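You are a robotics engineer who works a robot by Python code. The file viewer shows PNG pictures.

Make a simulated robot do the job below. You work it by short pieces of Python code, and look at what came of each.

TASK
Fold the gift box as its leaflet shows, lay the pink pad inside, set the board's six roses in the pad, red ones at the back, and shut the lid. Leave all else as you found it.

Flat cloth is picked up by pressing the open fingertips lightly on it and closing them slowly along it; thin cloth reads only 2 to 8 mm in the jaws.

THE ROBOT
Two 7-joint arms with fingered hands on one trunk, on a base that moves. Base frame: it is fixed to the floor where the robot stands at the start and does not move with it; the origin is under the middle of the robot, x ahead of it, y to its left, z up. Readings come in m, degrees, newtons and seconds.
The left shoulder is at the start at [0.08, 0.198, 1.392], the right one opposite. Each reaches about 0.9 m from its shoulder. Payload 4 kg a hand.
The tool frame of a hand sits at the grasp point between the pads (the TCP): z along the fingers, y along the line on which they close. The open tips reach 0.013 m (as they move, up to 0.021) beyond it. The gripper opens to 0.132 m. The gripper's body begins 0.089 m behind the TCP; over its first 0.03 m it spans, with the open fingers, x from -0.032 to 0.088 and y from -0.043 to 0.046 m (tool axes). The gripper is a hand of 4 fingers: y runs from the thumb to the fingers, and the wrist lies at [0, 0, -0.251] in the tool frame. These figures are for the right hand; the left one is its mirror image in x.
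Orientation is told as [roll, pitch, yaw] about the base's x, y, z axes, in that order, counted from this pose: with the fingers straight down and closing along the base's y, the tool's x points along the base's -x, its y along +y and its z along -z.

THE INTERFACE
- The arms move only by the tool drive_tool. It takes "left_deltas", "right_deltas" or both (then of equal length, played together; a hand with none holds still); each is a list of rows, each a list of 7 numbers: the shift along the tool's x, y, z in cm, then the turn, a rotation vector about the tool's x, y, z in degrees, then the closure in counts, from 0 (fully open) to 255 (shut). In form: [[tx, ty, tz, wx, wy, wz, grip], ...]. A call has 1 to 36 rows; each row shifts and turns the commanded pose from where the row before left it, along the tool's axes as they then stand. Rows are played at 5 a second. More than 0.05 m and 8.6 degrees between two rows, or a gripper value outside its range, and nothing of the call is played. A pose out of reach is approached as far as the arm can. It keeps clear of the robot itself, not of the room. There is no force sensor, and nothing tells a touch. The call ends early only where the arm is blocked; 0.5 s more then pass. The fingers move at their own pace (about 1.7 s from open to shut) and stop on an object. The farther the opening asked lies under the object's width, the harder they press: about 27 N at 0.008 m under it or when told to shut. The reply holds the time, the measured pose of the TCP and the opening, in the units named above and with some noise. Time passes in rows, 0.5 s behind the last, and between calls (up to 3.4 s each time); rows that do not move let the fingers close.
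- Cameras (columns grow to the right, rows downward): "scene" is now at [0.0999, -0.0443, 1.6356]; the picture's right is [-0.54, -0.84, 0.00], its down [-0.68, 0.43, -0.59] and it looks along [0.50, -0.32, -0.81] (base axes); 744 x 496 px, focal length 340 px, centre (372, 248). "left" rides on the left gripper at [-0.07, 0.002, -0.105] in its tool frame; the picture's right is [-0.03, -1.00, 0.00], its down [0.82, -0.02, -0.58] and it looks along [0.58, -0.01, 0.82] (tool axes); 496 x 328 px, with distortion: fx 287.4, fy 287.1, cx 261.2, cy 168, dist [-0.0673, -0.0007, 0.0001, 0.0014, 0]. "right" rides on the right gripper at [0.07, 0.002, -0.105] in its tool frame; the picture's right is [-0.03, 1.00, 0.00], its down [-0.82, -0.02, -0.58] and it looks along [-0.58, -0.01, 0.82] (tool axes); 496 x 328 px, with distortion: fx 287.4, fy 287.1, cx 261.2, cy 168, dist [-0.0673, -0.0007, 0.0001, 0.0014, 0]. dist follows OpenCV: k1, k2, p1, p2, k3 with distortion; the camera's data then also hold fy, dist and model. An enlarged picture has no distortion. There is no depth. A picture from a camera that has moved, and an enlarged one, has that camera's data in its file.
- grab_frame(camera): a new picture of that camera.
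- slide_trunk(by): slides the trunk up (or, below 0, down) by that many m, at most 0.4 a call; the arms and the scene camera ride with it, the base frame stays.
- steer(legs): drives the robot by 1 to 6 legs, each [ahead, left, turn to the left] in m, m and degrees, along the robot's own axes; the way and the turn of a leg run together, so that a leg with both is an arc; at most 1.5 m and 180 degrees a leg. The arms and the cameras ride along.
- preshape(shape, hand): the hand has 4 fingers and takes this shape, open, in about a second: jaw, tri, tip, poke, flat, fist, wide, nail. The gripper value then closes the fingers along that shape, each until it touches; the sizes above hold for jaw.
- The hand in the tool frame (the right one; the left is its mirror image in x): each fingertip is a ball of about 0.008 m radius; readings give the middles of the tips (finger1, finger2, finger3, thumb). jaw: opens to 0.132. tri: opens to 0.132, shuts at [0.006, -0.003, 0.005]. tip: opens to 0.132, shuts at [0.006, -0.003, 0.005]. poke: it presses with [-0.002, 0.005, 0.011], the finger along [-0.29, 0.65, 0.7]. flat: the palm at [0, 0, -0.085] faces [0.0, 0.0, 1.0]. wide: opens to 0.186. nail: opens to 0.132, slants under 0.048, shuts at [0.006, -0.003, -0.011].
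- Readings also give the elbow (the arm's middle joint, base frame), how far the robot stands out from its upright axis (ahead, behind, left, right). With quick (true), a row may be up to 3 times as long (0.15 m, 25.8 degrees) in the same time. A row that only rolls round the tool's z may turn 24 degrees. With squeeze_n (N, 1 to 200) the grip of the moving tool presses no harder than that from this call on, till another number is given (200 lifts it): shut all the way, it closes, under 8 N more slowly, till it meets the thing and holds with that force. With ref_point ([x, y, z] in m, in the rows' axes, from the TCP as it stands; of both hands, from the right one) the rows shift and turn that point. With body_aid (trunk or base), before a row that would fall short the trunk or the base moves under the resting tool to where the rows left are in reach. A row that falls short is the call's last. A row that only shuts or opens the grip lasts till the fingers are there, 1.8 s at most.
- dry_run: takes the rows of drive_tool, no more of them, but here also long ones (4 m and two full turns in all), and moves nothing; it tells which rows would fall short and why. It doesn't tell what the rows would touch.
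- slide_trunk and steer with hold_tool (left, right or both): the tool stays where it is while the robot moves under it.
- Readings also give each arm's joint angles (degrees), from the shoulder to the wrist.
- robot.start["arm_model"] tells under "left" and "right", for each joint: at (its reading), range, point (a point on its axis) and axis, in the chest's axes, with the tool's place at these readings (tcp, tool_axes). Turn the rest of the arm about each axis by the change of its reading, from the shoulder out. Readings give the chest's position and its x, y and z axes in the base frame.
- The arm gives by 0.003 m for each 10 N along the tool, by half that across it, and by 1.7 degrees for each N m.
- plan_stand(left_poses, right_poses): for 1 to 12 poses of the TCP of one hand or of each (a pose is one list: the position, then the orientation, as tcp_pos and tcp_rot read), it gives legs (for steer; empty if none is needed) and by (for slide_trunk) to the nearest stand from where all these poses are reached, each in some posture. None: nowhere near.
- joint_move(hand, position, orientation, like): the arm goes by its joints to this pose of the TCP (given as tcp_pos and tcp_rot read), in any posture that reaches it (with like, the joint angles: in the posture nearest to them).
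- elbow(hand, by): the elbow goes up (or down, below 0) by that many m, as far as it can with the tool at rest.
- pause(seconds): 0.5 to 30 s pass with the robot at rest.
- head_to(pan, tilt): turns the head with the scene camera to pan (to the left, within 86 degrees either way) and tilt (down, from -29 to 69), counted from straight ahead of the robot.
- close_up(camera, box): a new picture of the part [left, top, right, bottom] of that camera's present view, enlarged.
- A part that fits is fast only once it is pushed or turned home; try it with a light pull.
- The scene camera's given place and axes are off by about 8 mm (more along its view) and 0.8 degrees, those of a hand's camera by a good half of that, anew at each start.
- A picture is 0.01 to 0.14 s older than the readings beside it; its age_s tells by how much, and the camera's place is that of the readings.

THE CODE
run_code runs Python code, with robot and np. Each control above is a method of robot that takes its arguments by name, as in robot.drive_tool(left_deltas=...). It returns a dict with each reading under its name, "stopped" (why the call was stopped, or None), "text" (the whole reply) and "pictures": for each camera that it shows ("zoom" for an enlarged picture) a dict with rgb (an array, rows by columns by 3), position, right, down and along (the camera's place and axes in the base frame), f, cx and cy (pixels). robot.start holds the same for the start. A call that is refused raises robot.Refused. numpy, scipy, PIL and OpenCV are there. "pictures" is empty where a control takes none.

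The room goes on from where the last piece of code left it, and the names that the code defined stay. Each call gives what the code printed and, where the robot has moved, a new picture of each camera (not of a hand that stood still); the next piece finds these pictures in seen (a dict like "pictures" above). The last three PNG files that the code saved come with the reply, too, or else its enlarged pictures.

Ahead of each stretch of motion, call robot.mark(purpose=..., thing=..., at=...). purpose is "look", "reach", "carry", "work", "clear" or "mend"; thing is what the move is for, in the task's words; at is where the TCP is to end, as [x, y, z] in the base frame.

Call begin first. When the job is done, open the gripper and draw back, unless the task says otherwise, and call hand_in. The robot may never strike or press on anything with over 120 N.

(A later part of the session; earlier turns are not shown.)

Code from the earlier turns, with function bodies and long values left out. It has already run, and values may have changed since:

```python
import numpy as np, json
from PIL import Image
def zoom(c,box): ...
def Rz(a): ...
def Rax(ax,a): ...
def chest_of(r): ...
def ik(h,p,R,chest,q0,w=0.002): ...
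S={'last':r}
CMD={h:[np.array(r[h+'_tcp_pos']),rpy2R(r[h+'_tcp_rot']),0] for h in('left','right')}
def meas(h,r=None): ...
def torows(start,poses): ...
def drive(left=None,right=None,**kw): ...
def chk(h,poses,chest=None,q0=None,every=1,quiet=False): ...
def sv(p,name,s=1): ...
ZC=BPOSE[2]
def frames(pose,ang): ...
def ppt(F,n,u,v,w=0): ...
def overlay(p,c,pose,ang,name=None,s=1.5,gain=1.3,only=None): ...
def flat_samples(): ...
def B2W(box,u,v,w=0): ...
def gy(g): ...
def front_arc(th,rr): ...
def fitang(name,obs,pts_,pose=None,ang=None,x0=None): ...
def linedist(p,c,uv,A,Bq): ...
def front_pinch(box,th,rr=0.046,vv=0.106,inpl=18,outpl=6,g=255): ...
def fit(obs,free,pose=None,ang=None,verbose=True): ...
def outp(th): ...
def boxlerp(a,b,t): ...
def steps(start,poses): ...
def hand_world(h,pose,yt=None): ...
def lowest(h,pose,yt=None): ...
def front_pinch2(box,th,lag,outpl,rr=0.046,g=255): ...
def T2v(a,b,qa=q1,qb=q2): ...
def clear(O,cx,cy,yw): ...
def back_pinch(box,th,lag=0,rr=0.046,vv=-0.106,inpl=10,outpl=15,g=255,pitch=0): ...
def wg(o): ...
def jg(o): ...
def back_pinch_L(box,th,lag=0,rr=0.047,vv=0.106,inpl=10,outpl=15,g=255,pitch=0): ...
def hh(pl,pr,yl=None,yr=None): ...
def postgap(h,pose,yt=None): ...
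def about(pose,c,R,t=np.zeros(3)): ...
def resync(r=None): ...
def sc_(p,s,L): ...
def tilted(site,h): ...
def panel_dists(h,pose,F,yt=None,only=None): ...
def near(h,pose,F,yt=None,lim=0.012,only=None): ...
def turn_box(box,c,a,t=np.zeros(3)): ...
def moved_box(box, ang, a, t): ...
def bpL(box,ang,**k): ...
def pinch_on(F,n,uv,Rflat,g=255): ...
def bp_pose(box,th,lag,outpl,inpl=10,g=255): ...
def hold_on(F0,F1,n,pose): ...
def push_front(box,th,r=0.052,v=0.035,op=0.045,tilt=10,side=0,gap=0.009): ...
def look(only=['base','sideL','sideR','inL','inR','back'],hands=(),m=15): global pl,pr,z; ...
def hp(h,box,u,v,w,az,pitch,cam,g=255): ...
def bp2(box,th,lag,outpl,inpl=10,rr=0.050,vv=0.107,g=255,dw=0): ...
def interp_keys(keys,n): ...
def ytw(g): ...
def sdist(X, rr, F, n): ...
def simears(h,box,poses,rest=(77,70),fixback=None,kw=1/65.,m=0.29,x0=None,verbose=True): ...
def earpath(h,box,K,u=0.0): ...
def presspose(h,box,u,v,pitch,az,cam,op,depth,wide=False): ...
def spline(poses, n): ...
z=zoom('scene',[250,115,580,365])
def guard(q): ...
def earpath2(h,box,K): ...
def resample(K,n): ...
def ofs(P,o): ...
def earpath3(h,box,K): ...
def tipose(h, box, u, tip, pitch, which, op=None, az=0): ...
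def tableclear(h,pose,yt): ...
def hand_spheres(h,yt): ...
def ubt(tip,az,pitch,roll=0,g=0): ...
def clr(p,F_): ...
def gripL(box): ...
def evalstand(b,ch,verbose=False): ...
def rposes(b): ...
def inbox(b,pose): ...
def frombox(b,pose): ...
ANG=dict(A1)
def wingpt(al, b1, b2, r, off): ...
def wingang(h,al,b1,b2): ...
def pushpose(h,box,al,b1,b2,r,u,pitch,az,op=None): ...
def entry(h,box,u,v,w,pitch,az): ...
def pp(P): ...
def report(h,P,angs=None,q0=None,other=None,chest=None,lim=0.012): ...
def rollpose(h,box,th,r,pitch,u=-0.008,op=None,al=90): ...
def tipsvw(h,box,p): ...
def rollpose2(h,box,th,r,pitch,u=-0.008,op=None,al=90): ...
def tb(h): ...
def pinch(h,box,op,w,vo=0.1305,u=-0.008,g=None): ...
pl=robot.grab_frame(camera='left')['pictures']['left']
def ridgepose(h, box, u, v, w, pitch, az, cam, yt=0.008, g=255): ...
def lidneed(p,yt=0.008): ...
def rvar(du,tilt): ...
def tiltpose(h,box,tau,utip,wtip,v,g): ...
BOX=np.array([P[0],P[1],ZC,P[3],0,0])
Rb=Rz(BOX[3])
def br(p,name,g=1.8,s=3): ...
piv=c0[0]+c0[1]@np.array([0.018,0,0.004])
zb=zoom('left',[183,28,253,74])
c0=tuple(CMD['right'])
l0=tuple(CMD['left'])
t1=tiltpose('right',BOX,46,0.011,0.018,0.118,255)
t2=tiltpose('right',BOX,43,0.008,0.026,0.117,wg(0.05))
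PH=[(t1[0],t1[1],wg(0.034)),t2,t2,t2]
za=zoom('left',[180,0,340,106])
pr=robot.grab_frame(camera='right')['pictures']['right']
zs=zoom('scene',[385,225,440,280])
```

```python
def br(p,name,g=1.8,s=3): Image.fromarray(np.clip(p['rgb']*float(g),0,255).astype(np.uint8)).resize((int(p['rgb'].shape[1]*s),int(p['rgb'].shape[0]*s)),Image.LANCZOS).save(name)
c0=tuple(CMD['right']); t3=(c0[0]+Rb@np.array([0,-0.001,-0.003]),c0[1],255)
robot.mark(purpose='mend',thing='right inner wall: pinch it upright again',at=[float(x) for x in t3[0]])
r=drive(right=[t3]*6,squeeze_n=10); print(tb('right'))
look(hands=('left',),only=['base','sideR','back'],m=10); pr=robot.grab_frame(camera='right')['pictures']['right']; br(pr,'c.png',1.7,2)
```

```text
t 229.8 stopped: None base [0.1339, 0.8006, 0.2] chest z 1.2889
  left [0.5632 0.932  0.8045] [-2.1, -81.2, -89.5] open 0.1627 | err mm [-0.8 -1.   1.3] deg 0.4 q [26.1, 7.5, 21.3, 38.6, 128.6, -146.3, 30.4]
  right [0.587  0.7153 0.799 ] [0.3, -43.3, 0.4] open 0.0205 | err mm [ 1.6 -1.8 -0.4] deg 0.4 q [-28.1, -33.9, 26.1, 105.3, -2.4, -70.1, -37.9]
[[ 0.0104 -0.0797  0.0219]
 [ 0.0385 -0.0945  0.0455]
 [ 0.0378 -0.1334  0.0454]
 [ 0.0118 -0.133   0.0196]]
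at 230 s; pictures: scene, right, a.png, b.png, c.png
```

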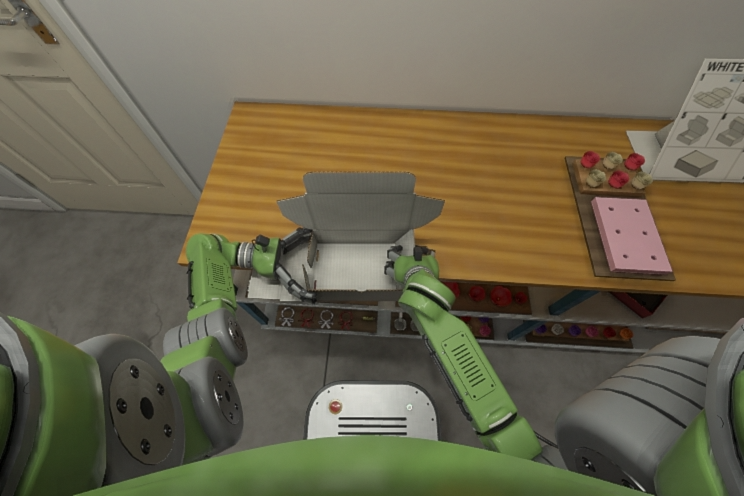

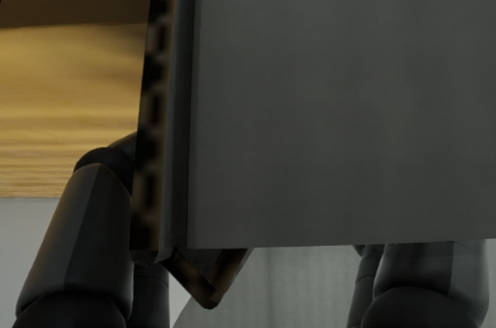

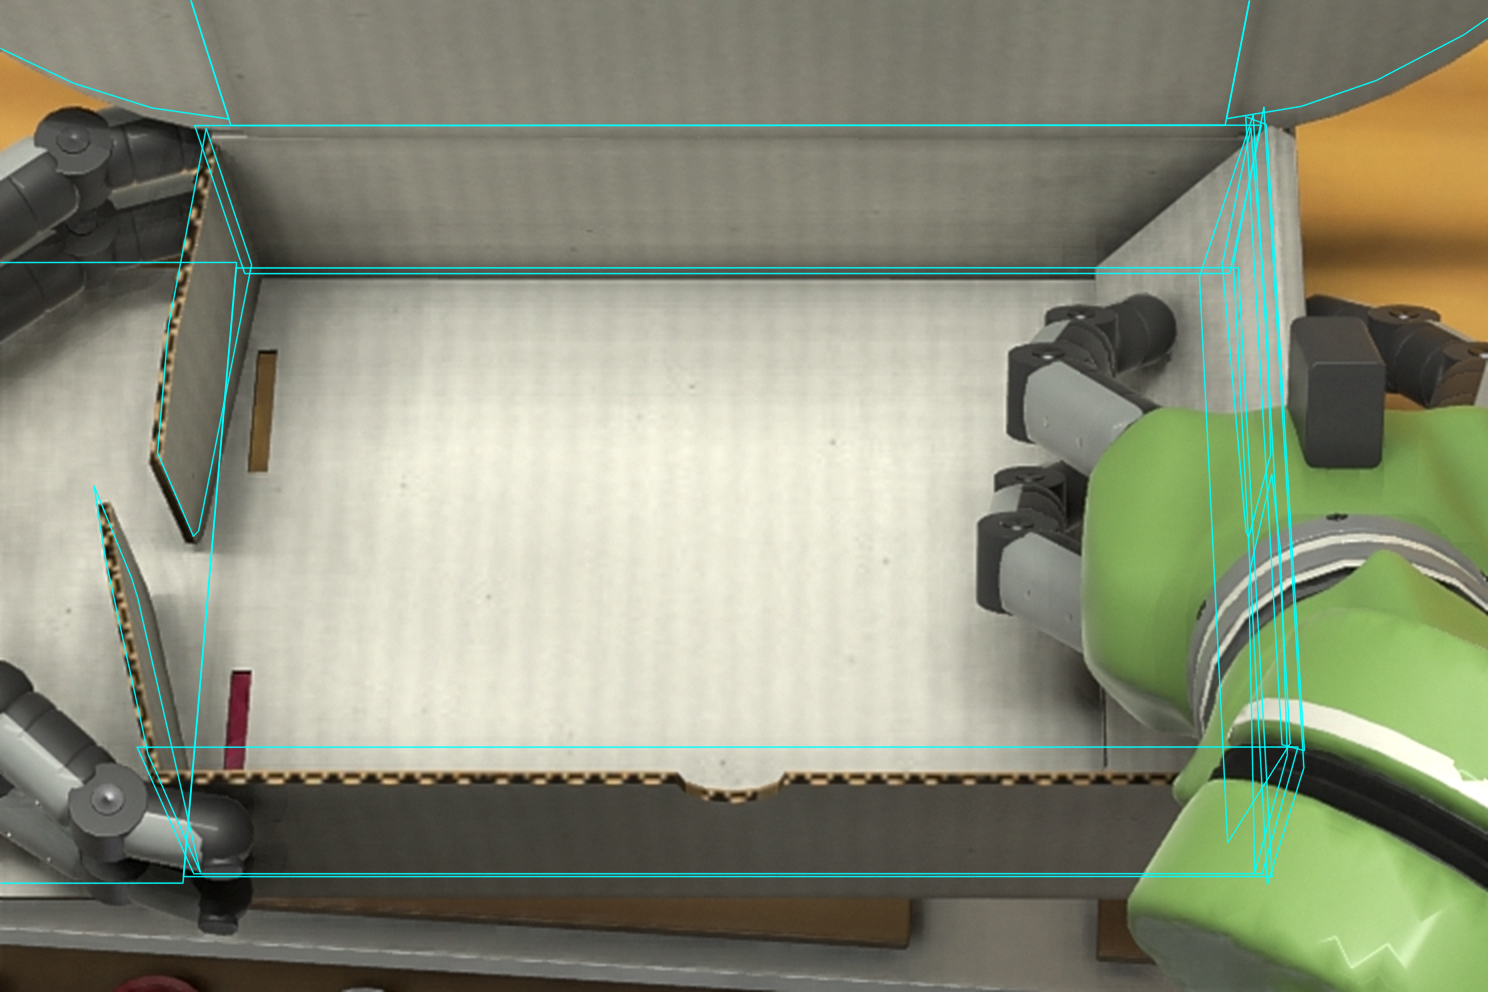

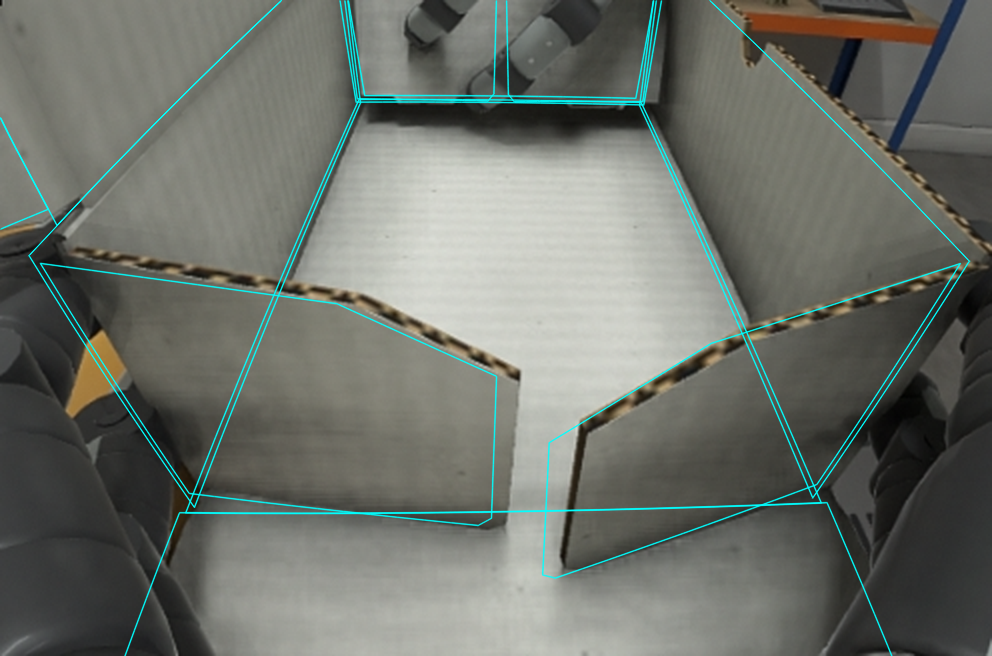

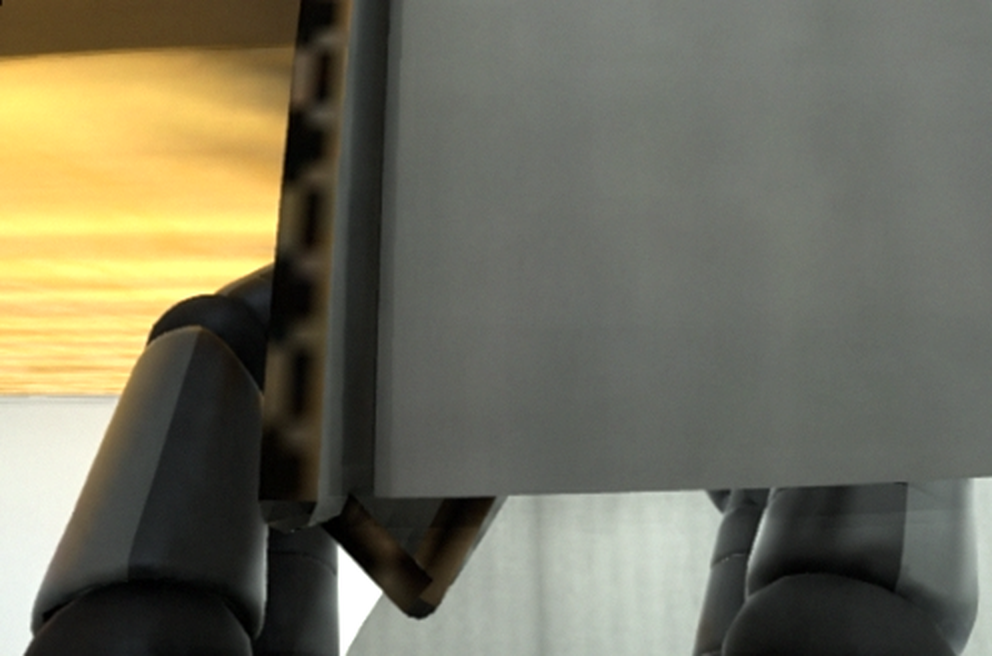

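```python
obs=sc_(z,2,[((259,278),'base',(0.075,0.116)),((1080,277),'base',(0.075,-0.1),(0.075,0.1)),((1150,777),'front',(-0.149,-0.1),(-0.149,0.1)),((158,777),'front',(-0.149,0.117)),
 ((1200,137),'back',(0.15,-0.1),(0.15,0.1)),((210,137),'back',(0.15,0.117)),((268,351),'base',(0.056,0.114)),((258,471),'base',(0.025,0.114)),((241,672),'base',(-0.025,0.114)),((1291,130),'sideR',(0.0775,-0.194)),((1094,268),'inR',(0.0703,-0.2705))])
obs+=[(pr,'right',(290/2,499/2),'sideR',(-0.0775,-0.194)),(pr,'right',(320/2,20/2),'sideR',(-0.0775,-0.12),(-0.0775,-0.194)),(pr,'right',(700/2,490/2),'front',(-0.149,-0.1),(-0.149,0.1)),(pr,'right',(420/2,600/2),'inR',(-0.0735,-0.2))]
P,A=fit(obs,['x','y','yaw','pitch','front','back','sideR','topR','inR'])
BOX=np.array([P[0],P[1],ZC,P[3],0,0]); ANG.update({k:A[k] for k in('front','back','sideR','topR','inR')}); Rb=Rz(BOX[3])
F0=frames(BOX,ANG); print('ridge',Rb.T@(ppt(F0,'inR',0.05,-0.2,-0.001)-BOX[:3])); print(tb('right')); print(tb('left'))
RN=(meas('right')[0],meas('right')[1],wg(0.035))
for pitch in(50,60,70):
    for az in(0,8,16):
        for cam in(60,90):
            p=ridgepose('left',BOX,0.045 if cam==90 else 0.058,-0.117,0.085,pitch,az,cam); q,ep,er=ik('left',p[0],p[1],chest_of(S['last']),[0,-15,45,70,80,-130,0])
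            print(pitch,az,cam,'hh %.3f lid %.0f'%(hh(p,RN,0.008,0.028),lidneed(p)),np.round(q).astype(int),round(ep*1000,1),'g %.2f'%guard(q))
```

```text
{'x': np.float64(561.9), 'y': np.float64(831.9), 'yaw': np.float64(0.5), 'pitch': np.float64(-3.0), 'front': np.float64(94.0), 'back': np.float64(91.0), 'sideR': np.float64(89.6), 'topR': np.float64(54.1), 'inR': np.float64(96.8)} res mm [ 1.   0.   0.3  0.3 -0.1 -0.3  0.2 -0.1 -0.3 -0.3 -0.5 -0.3 -0.  -0.2  0.9 -0.2 -0.7  0.1 -0.2  0.8 -0.4 -0.1  0.7 -0.3 -0.2]
ridge [ 0.05   -0.1157  0.0766]
[[ 0.0137 -0.0767  0.0219]
 [ 0.0418 -0.0915  0.0455]
 [ 0.0413 -0.1304  0.0454]
 [ 0.0153 -0.13    0.0196]]
[[ 0.0844  0.0948  0.0601]
 [ 0.0814  0.0997  0.0249]
 [-0.0856  0.1099  0.0261]
 [-0.0857  0.1046  0.0619]]
50 0 60 hh 0.009 lid 10 [ -19   -5   41   69   73 -109   -1] 0.0 g -0.03
50 0 90 hh 0.005 lid 7 [ -18   -4   37   72   73 -110  -31] 0.0 g -0.02
50 8 60 hh 0.006 lid 10 [ -20   -9   42   73   67 -103    4] 0.0 g -0.05
50 8 90 hh 0.002 lid 2 [ -19   -8   38   76   68 -104  -26] 0.0 g -0.05
50 16 60 hh 0.005 lid 9 [-22 -12  42  77  60 -97  10] 0.0 g -0.08
50 16 90 hh -0.001 lid -3 [-21 -12  39  80  61 -98 -20] 0.0 g -0.07
60 0 60 hh 0.013 lid 10 [ -24   -2   43   67   66 -116    7] 0.0 g -0.01
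60 0 90 hh 0.009 lid 7 [ -23   -1   39   71   67 -117  -22] 0.0 g -0.01
60 8 60 hh 0.012 lid 11 [ -25   -5   44   70   61 -111   13] 0.0 g -0.03
60 8 90 hh 0.008 lid 3 [ -24   -4   40   74   62 -113  -16] 0.0 g -0.03
60 16 60 hh 0.013 lid 11 [ -26   -7   44   72   56 -107   20] 0.0 g -0.06
60 16 90 hh 0.005 lid -0 [ -25   -7   41   77   57 -108  -10] 0.0 g -0.05
70 0 60 hh 0.014 lid 10 [ -29    2   43   63   60 -122   15] 0.0 g 0.02
70 0 90 hh 0.014 lid 6 [ -28    3   39   67   61 -124  -14] 0.0 g 0.02
70 8 60 hh 0.012 lid 12 [ -29    0   44   65   56 -119   21] 0.0 g 0.00
70 8 90 hh 0.009 lid 4 [ -29    0   41   69   58 -121   -8] 0.0 g 0.00
70 16 60 hh 0.011 lid 14 [ -30   -1   45   66   53 -117   28] 0.0 g -0.01
70 16 90 hh 0.006 lid 2 [ -30   -2   42   71   54 -118   -1] 0.0 g -0.01
at 230 s; pictures: none, as the robot has not moved
```

```python
def lagged(P,o0,rate=0.0215,maxo=0.186,delay=0):
    out=[]; o=o0
    for p in P:
        t=maxo*(1-p[2]/255); o=o+np.clip(t-o,-rate,rate); out.append((p[0],p[1],255*(1-o/maxo)))
    return out
l0=tuple(CMD['left']); print(inbox(BOX,l0)[0])
ka=hp('left',BOX,-0.001,0.106,0.043,0,9.5,0,wg(0.184))
kb=hp('left',BOX,-0.003,0.150,0.047,0,12,0,wg(0.18))
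kc=hp('left',BOX,-0.028,0.163,0.072,2,18,6,wg(0.11))
kd=hp('left',BOX,-0.034,0.135,0.135,4,28,22,wg(0.03))
ke=hp('left',BOX,-0.005,0.0,0.165,6,48,60,255)
kf=ridgepose('left',BOX,0.042,-0.100,0.130,62,1,86); kg=ridgepose('left',BOX,0.044,-0.115,0.097,65,0,90)
LP=[(l0[0],l0[1],wg(0.184)),ka]+spline([ka,kb,kc,kd,ke,kf,kg],17); steps(l0,LP)
A1=dict(front=88,back=88,lid=0)
o=report('left',lagged(LP,0.155),angs=A1,other=RN,lim=0.012)
print([round(0.186*(1-p[2]/255),3) for p in lagged(LP,0.155)])
```

```text
[0.0029 0.1011 0.0413]
max step cm 4.0 deg 6.9
0 [0.564 0.933 0.803] [  26    8   21   38  128 -146   30] e0.0 g-0.06 reach0.603 tab0.014 {'front': 3, 'back': 7, 'earBL': 7, 'earFL': 4, 'inL': 12, 'wingL': 9} hh 0.178
1 [0.56  0.938 0.805] [  28    4   23   42  128 -145   31] e0.0 g-0.04 reach0.593 tab0.017 {'front': 11, 'back': 9, 'earBL': 10, 'earFL': 12, 'wingL': 11} hh 0.184
2 [0.558 0.978 0.808] [  32    7   26   37  130 -153   35] e0.0 g-0.06 reach0.596 tab0.024 {} hh 0.219
3 [0.54  0.993 0.824] [  35   -4   38   42  135 -161   42] e0.0 g0.04 reach0.561 tab0.045 {} hh 0.220
4 [0.53  0.992 0.849] [  36  -15   52   45  135 -163   43] e0.0 g0.15 reach0.521 tab0.074 {} hh 0.208
5 [0.528 0.982 0.877] [  34  -23   60   52  135 -163   43] e0.0 g0.22 reach0.482 tab0.107 {} hh 0.197
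6 [0.527 0.967 0.896] [  32  -27   61   62  132 -160   41] e0.0 g0.24 reach0.448 tab0.125 {} hh 0.187
7 [0.528 0.951 0.905] [  28  -28   60   68  129 -158   37] e0.0 g0.22 reach0.429 tab0.123 {} hh 0.169
8 [0.532 0.931 0.912] [  23  -28   58   75  123 -154   33] e0.0 g0.19 reach0.412 tab0.125 {} hh 0.147
9 [0.537 0.907 0.918] [  18  -28   55   81  117 -149   28] e0.0 g0.14 reach0.397 tab0.129 {} hh 0.125
10 [0.544 0.882 0.923] [  12  -26   53   86  110 -144   24] e0.0 g0.09 reach0.385 tab0.136 {} hh 0.102
11 [0.55  0.857 0.926] [   6  -24   50   90  103 -140   20] e0.0 g0.04 reach0.377 tab0.141 {} hh 0.081
12 [0.557 0.833 0.927] [   0  -22   48   93   96 -136   16] e0.0 g-0.00 reach0.372 tab0.144 {} hh 0.061
13 [0.562 0.81  0.926] [  -6  -19   47   92   92 -136   14] e0.0 g-0.03 reach0.379 tab0.145 {} hh 0.043
14 [0.567 0.786 0.923] [ -11  -15   45   90   88 -136   11] e0.0 g-0.05 reach0.390 tab0.143 {} hh 0.028
15 [0.573 0.762 0.917] [ -16  -11   43   88   84 -135    7] e0.0 g-0.05 reach0.405 tab0.138 {} hh 0.013
16 [0.58  0.741 0.909] [ -20   -6   40   86   79 -134    2] e0.0 g-0.04 reach0.422 tab0.132 {} hh 0.009
17 [0.589 0.724 0.899] [ -23   -1   37   83   75 -133   -3] e0.0 g-0.01 reach0.442 tab0.122 {'tuck': 10} hh 0.016
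18 [0.607 0.712 0.867] [ -25    5   30   78   68 -127  -13] e0.0 g0.04 reach0.477 tab0.091 {'lid': -7, 'tuck': -7, 'topR': 12, 'wingR': 4} hh 0.017
[np.float64(0.176), np.float64(0.184), np.float64(0.181), np.float64(0.159), np.float64(0.138), np.float64(0.116), np.float64(0.095), np.float64(0.073), np.float64(0.052), np.float64(0.03), np.float64(0.01), np.float64(0.005), np.float64(0.0), np.float64(0.0), np.float64(0.0), np.float64(0.0), np.float64(0.0), np.float64(0.0), np.float64(0.0)]
at 230 s; pictures: none, as the robot has not moved
```

```python
kb=hp('left',BOX,-0.003,0.146,0.049,0,16,0,wg(0.18))
kc=hp('left',BOX,-0.024,0.152,0.076,4,26,6,wg(0.10))
kd=hp('left',BOX,-0.028,0.122,0.132,6,36,22,wg(0.03))
ke=hp('left',BOX,0.0,0.0,0.165,6,52,60,255)
kf=ridgepose('left',BOX,0.042,-0.100,0.132,63,1,86); kg=ridgepose('left',BOX,0.044,-0.115,0.097,65,0,90)
ka=hp('left',BOX,0.001,0.108,0.043,0,10.5,0,wg(0.184))
LP=[(l0[0],l0[1],wg(0.184)),ka]+spline([ka,kb,kc,kd,ke,kf,kg],17); steps(l0,LP)
o=report('left',lagged(LP,0.155)[:8],angs=A1,other=RN,lim=0.012)
d=robot.dry_run(left_deltas=torows(CMD['left'],LP)); print(d['text'][:200])
if 'every row is in reach' in d['text'] and max(guard(x[0]) for x in o)<0.26:
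    robot.mark(purpose='mend',thing='right inner wall: press the top fold down',at=[float(x) for x in kg[0]])
    r=drive(left=LP); ANG.update(A1); print(tb('right')); print(tb('left'))
    look(hands=('left','right'),only=['base','sideR','back'],m=10)
```

```text
max step cm 3.9 deg 7.0
0 [0.564 0.933 0.803] [  26    8   21   38  128 -146   30] e0.0 g-0.06 reach0.603 tab0.014 {'front': 3, 'back': 7, 'earBL': 7, 'earFL': 4, 'inL': 12, 'wingL': 9} hh 0.178
1 [0.562 0.94  0.805] [  28    4   23   42  127 -145   31] e0.0 g-0.03 reach0.591 tab0.019 {'front': 10, 'back': 11, 'earFL': 10} hh 0.184
2 [0.558 0.977 0.811] [  32    2   29   43  128 -152   38] e0.0 g-0.02 reach0.579 tab0.027 {} hh 0.217
3 [0.544 0.983 0.825] [  33   -8   37   53  127 -154   42] e0.0 g0.07 reach0.538 tab0.045 {'wingL': 4} hh 0.211
4 [0.536 0.983 0.844] [  33  -16   44   62  126 -155   44] e0.0 g0.15 reach0.496 tab0.067 {} hh 0.200
5 [0.534 0.973 0.869] [  31  -21   48   69  126 -157   45] e0.0 g0.18 reach0.461 tab0.096 {} hh 0.186
6 [0.533 0.958 0.89 ] [  28  -24   50   77  124 -155   45] e0.0 g0.19 reach0.427 tab0.119 {} hh 0.174
7 [0.534 0.943 0.9  ] [  24  -25   50   82  121 -154   42] e0.0 g0.18 reach0.408 tab0.119 {} hh 0.159
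every row is in reach
left fingertips at the last pose, as now bent (base frame): [[0.588, 0.637, 0.903], [0.624, 0.639, 0.901], [0.623, 0.793, 0.834], [0.587, 0.792, 0.834]]
t 235.9 stopped: None base [0.1339, 0.8006, 0.2] chest z 1.2859
  left [0.6078 0.7119 0.8672] [25.0, -0.1, -179.5] open 0.0 | err mm [ 0.9 -0.2  0.4] deg 0.1 q [-25.1, 6.1, 27.9, 80.8, 69.0, -128.3, -11.5]
  right [0.5858 0.7152 0.7992] [0.2, -43.0, 0.3] open 0.0134 | err mm [ 0.4 -1.9 -0.2] deg 0.2 q [-28.3, -33.9, 26.5, 105.6, -2.0, -71.2, -37.7]
[[ 0.0107 -0.0971  0.0233]
 [ 0.0394 -0.0996  0.0466]
 [ 0.0382 -0.1231  0.0475]
 [ 0.0116 -0.123   0.0235]]
[[ 0.0268 -0.1279  0.1021]
 [ 0.0625 -0.1285  0.103 ]
 [ 0.063  -0.1159  0.0971]
 [ 0.0264 -0.1147  0.0961]]
at 236 s; pictures: scene, right, left, a.png, b.png, c.png
```

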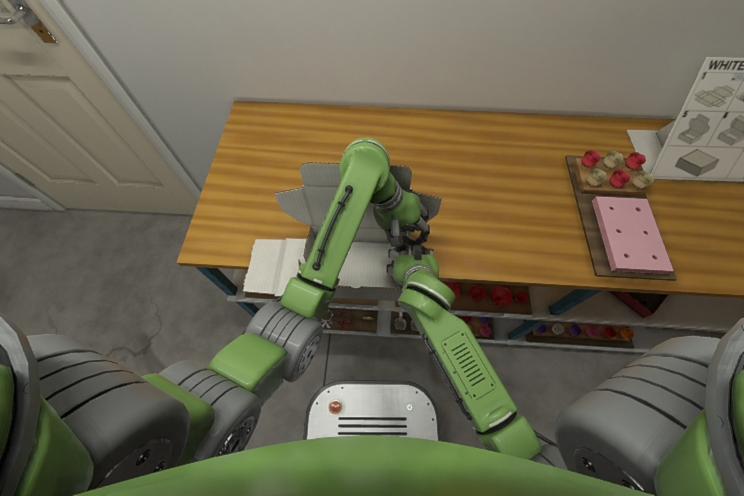

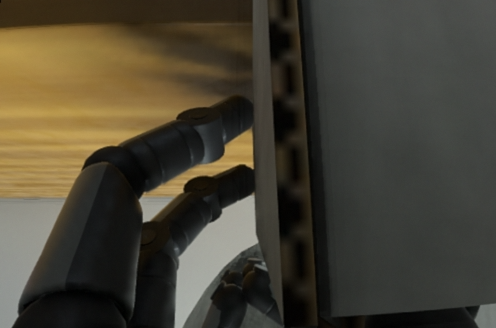

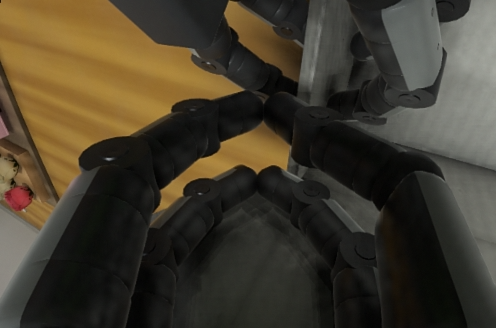

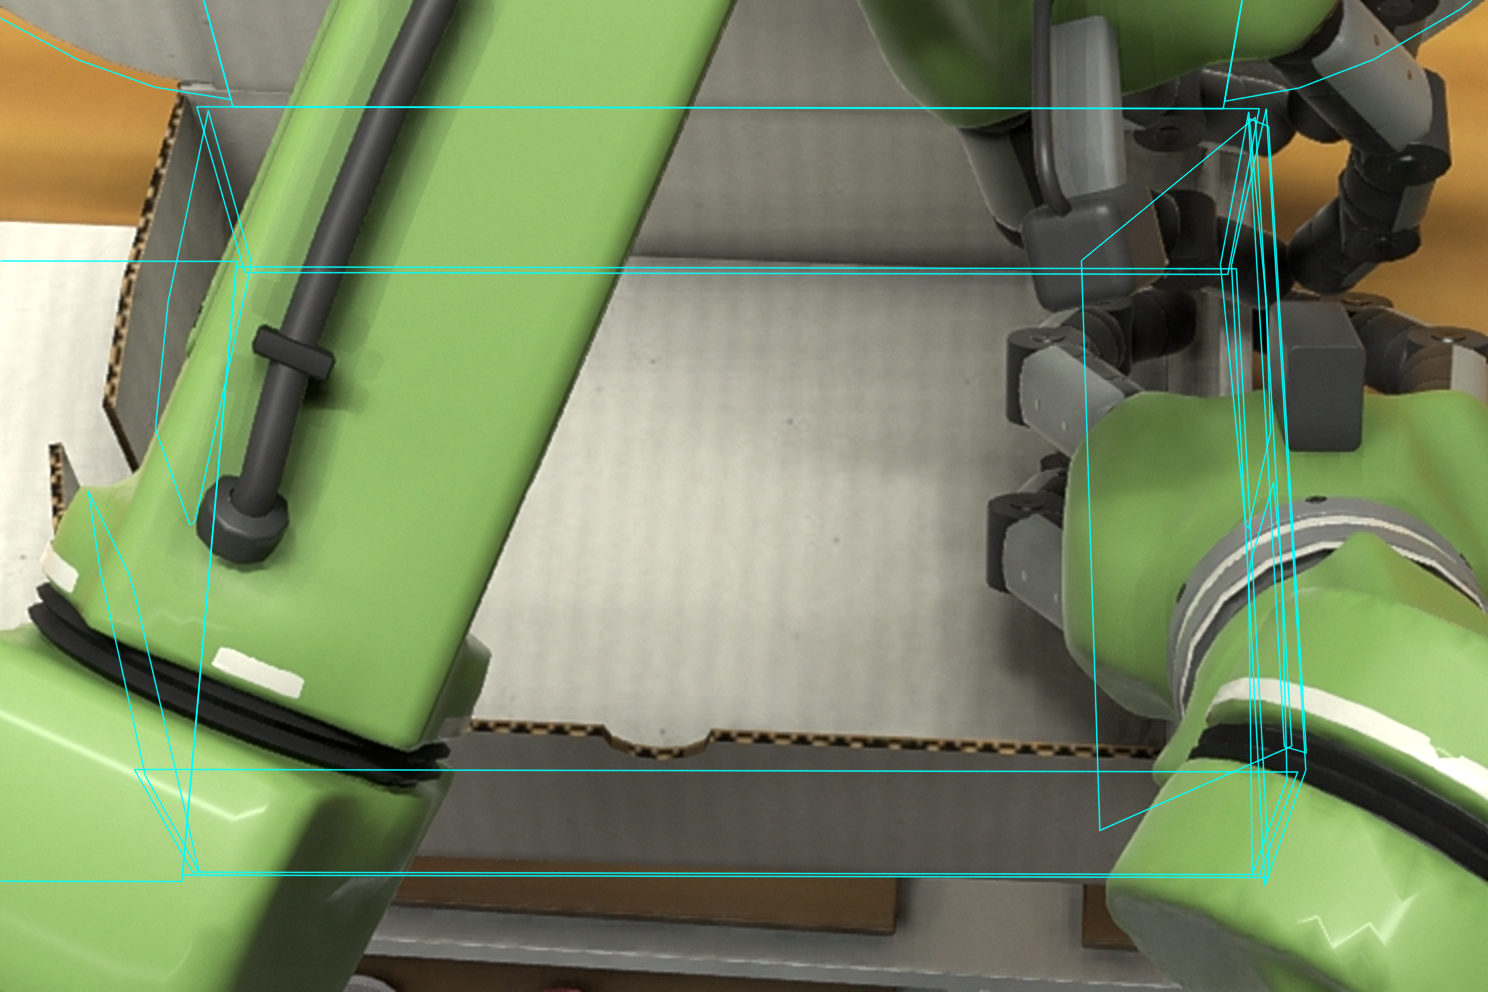

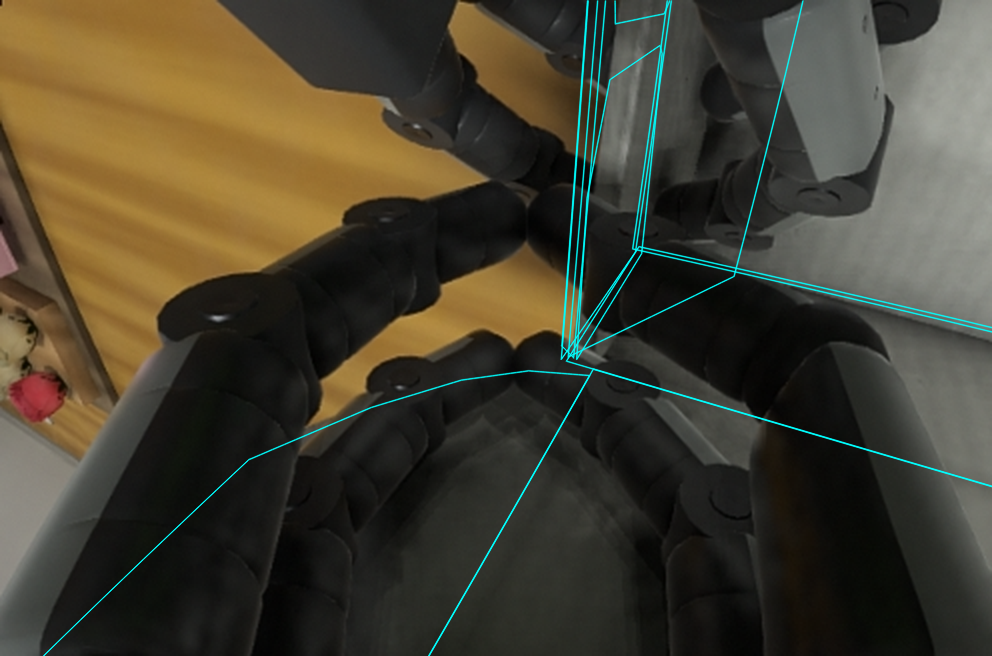

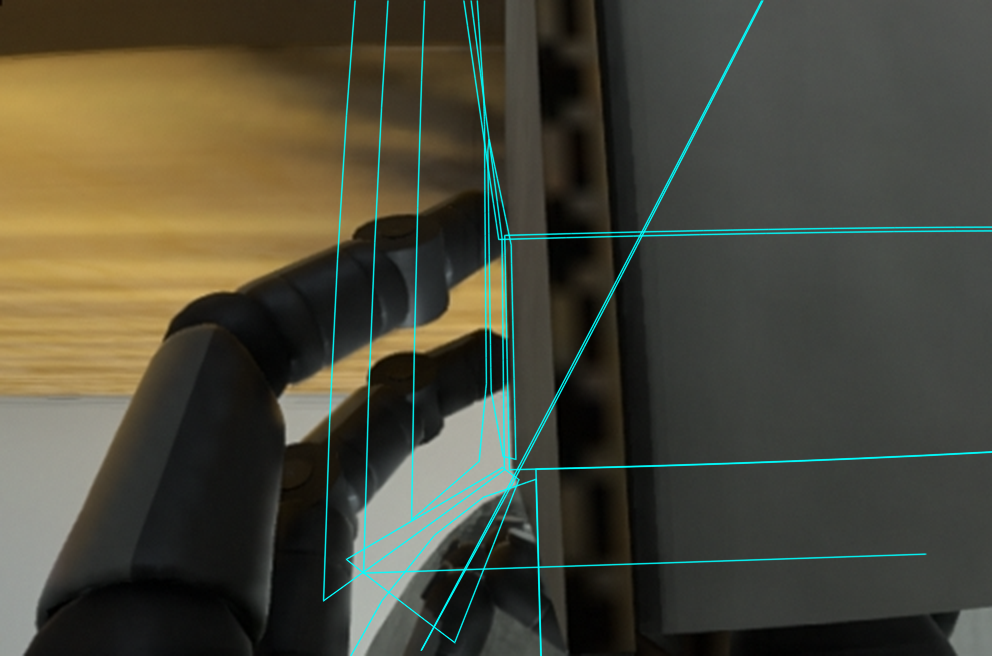

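```python
obs=sc_(z,2,[((700,259),'base',(0.075,-0.1),(0.075,0.1)),((1020,269),'base',(0.075,-0.1),(0.075,0.1)),((1140,750),'front',(-0.149,-0.1),(-0.149,0.1)),((480,724),'front',(-0.149,-0.1),(-0.149,0.1)),((181,88),'back',(0.15,0.117)),
 ((250,94),'back',(0.15,-0.1),(0.15,0.1)),((100,224),'sideL',(0.0775,0.12),(0.0775,0.194))])
obs+=[(pr,'right',(598/2,600/2),'sideR',(-0.0775,-0.12),(-0.0775,-0.194)),(pr,'right',(566/2,20/2),'sideR',(-0.0775,-0.12),(-0.0775,-0.194)),(pr,'right',(800/2,624/2),'front',(-0.149,-0.1),(-0.149,0.1)),
      (pl,'left',(628/2,120/2),'inR',(-0.0735,-0.2),(0.0735,-0.2)),(pl,'left',(597/2,60/2),'sideR',(-0.0735,-0.194),(0.0735,-0.194))]
A0=dict(ANG,inR=122,topR=55,sideR=90)
P,A=fit(obs,['x','y','yaw','pitch','front','back'],pose=[0.565,0.839,ZC,-2,0,0],ang=A0)
overlay(pl,'left',P,A,'b.png',2,gain=1.6,only=['sideR','topR','inR','back']); overlay(pr,'right',P,A,'c.png',2,gain=1.6,only=['sideR','topR','inR','front'])
zl=zoom('left',[255,0,375,120]); br(zl,'a.png',2,2.5)
BOX=np.array([P[0],P[1],ZC,P[3],0,0]); ANG.update(A); Rb=Rz(BOX[3]); print(tb('right')); print(tb('left'))
```

```text
{'x': np.float64(567.4), 'y': np.float64(838.8), 'yaw': np.float64(-1.9), 'pitch': np.float64(1.9), 'front': np.float64(88.4), 'back': np.float64(94.2)} res mm [-0.3  0.3  0.3 -0.1  1.3  1.1 -0.3  0.3 -0.9 -0.5  0.5 -0.4  3.6]
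[[ 0.0096 -0.1037  0.0233]
 [ 0.0383 -0.105   0.0466]
 [ 0.0381 -0.1285  0.0475]
 [ 0.0115 -0.1296  0.0235]]
[[ 0.0269 -0.1338  0.1021]
 [ 0.0626 -0.1329  0.103 ]
 [ 0.0626 -0.1203  0.0971]
 [ 0.026  -0.1206  0.0961]]
at 236 s; pictures: b.png, c.png, a.png
```

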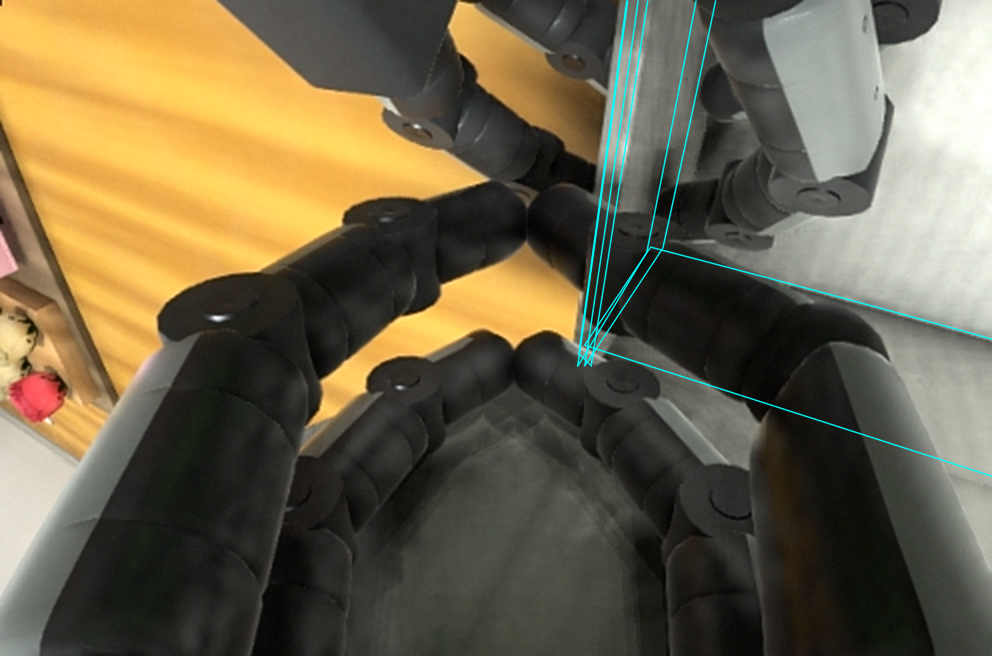

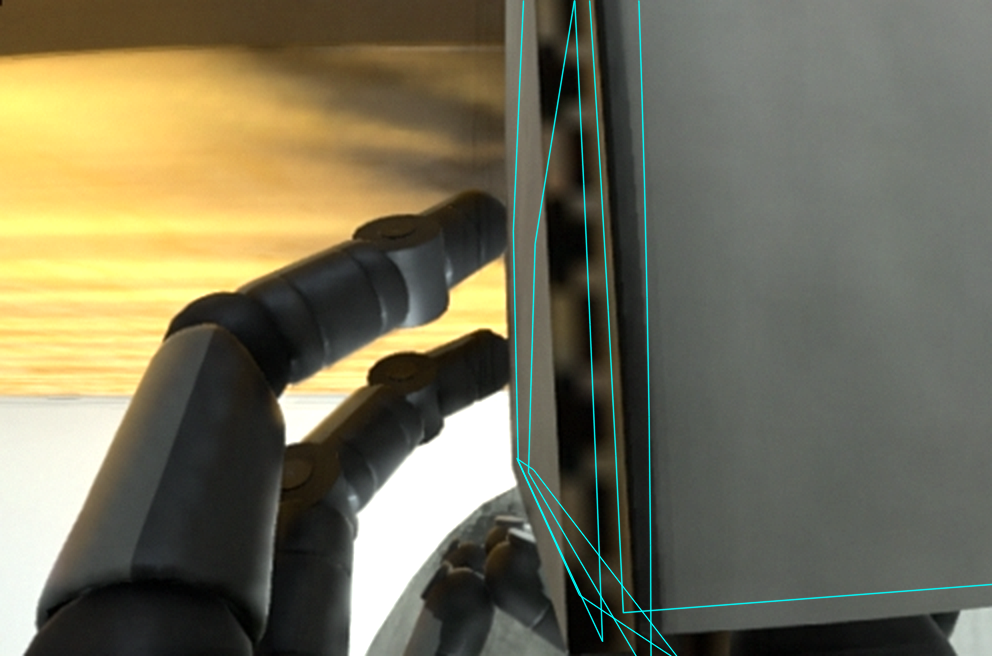

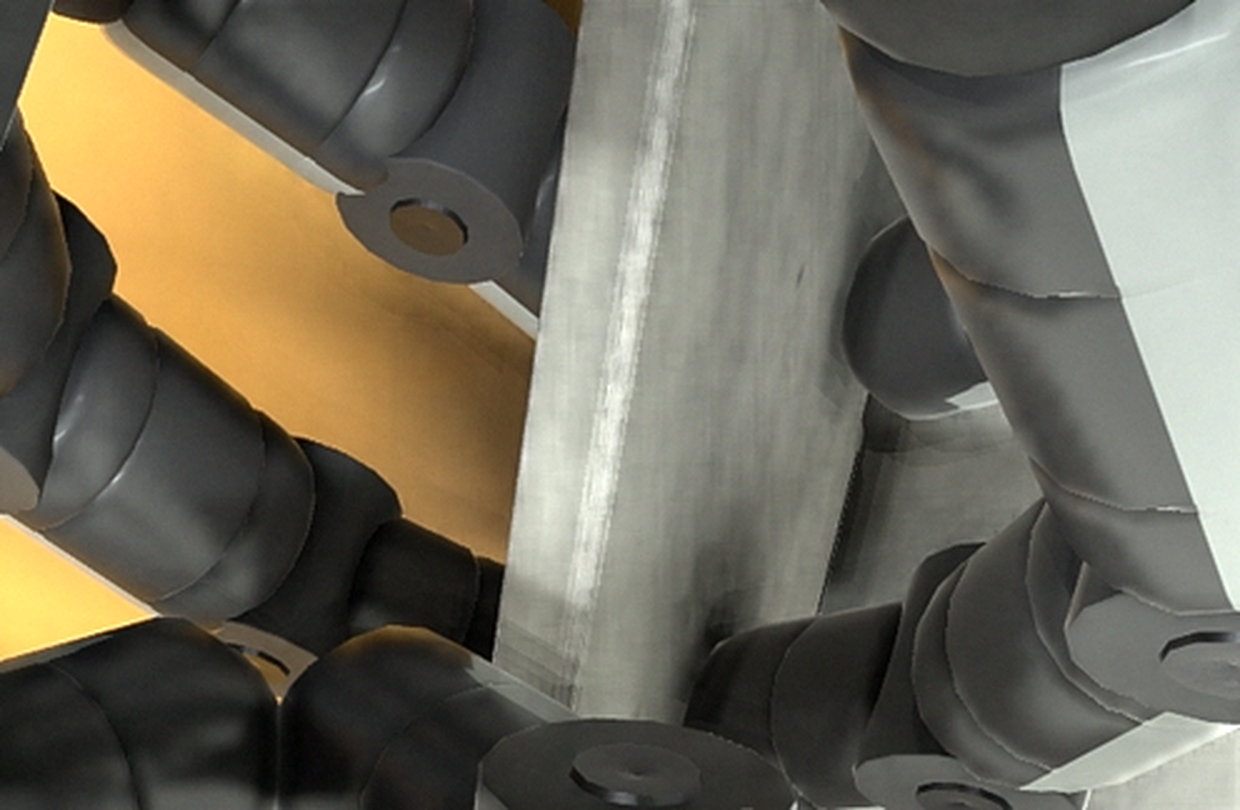

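```python
PP=[ridgepose('left',BOX,0.044,-0.1145,w,65,0,90) for w in(0.092,0.086,0.081,0.077,0.074)]
steps(CMD['left'],PP)
r=drive(left=PP); print(tb('right')); print(tb('left'))
zl=zoom('left',[255,0,375,120]); br(zl,'a.png',2,2.5); pr=robot.grab_frame(camera='right')['pictures']['right']; br(pr,'b.png',1.7,2)
zs=zoom('scene',[375,235,435,300]); br(zs,'c.png',1.3,1.5)
```

```text
max step cm 0.8 deg 2.4
t 237.3 stopped: None base [0.1339, 0.8006, 0.2] chest z 1.2934
  left [0.6085 0.7147 0.8529] [25.3, 0.5, 178.0] open 0.0 | err mm [ 1.1 -3.1  9.1] deg 0.6 q [-24.3, 6.8, 25.2, 79.0, 66.9, -124.2, -18.6]
  right [0.5856 0.7169 0.7989] [0.2, -43.0, 0.3] open 0.013 | err mm [ 0.2 -0.2 -0.5] deg 0.2 q [-28.3, -33.5, 26.1, 104.1, -2.9, -69.5, -37.7]
[[ 0.0087 -0.1025  0.0245]
 [ 0.0361 -0.1044  0.0465]
 [ 0.0386 -0.1261  0.0461]
 [ 0.0112 -0.1279  0.0232]]
[[ 0.0272 -0.1302  0.0877]
 [ 0.0629 -0.1301  0.0887]
 [ 0.0631 -0.121   0.0853]
 [ 0.0276 -0.1198  0.085 ]]
at 237 s; pictures: scene, left, a.png, b.png, c.png
```

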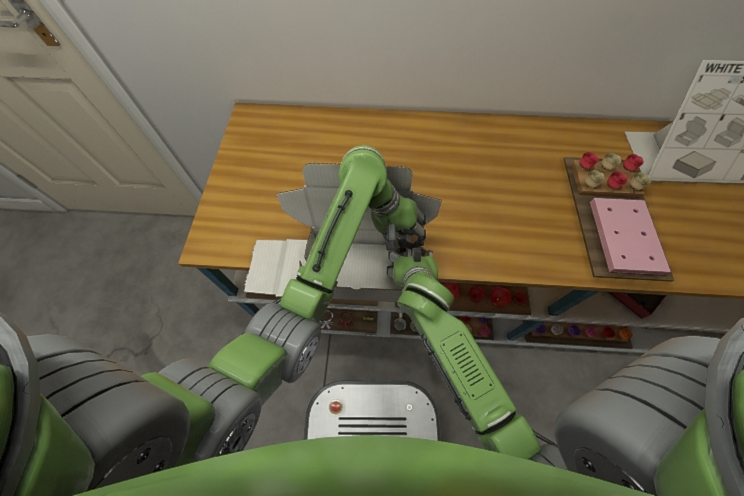

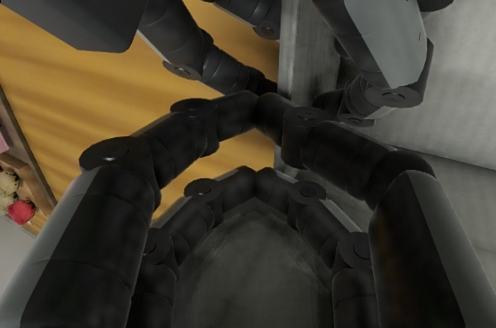

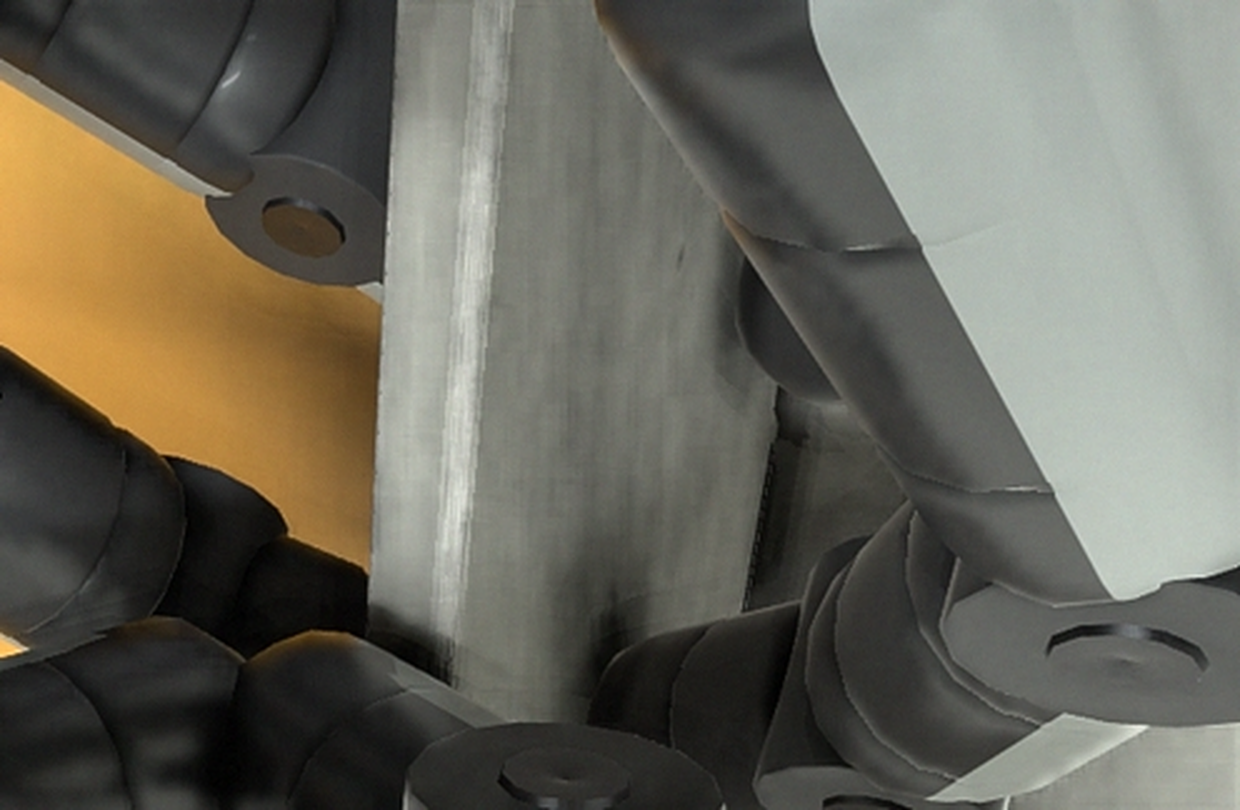

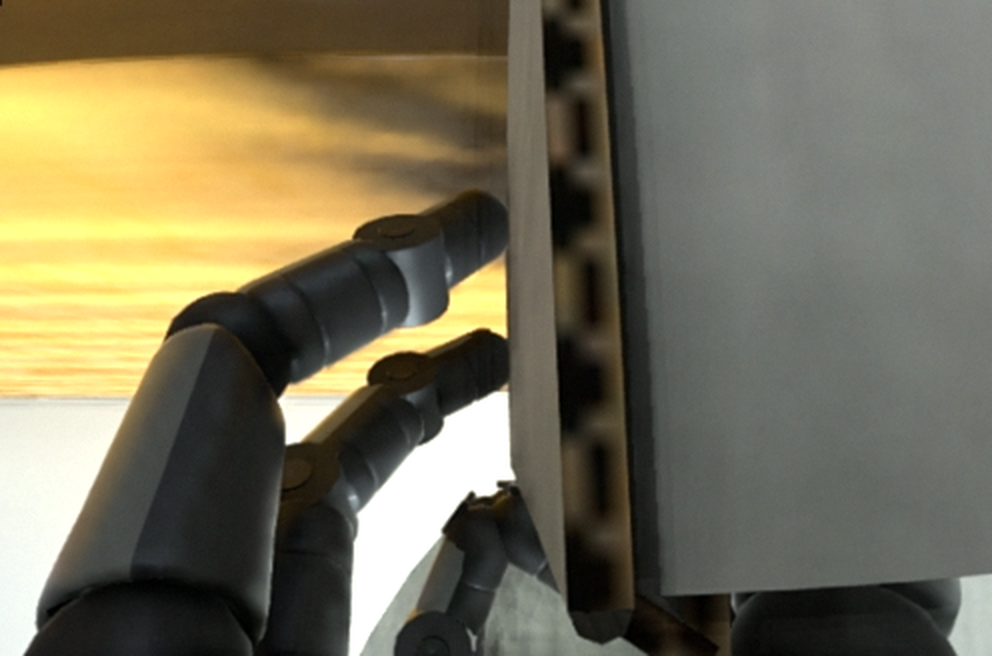

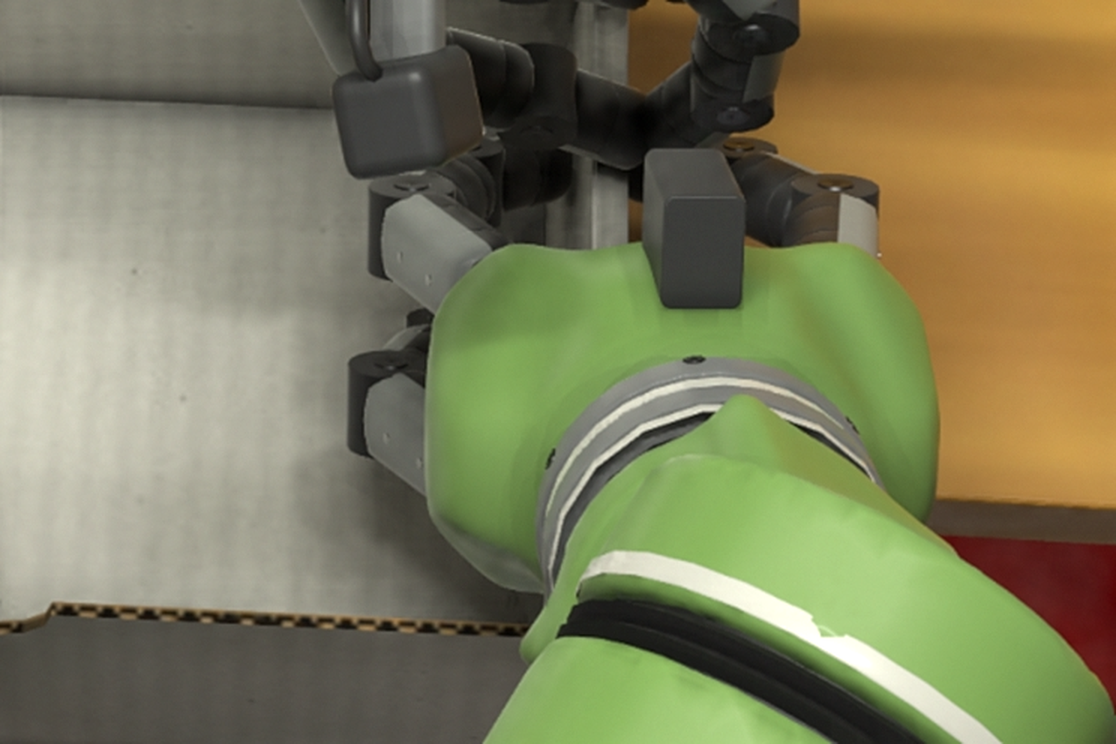

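```python
zr=zoom('right',[262,255,372,328]); br(zr,'a.png',3,3)
zl=zoom('left',[300,35,360,100]); br(zl,'b.png',3,3)
zr2=zoom('right',[190,225,300,328]); br(zr2,'c.png',2,3)
```

```text
at 237 s; pictures: a.png, b.png, c.png
```

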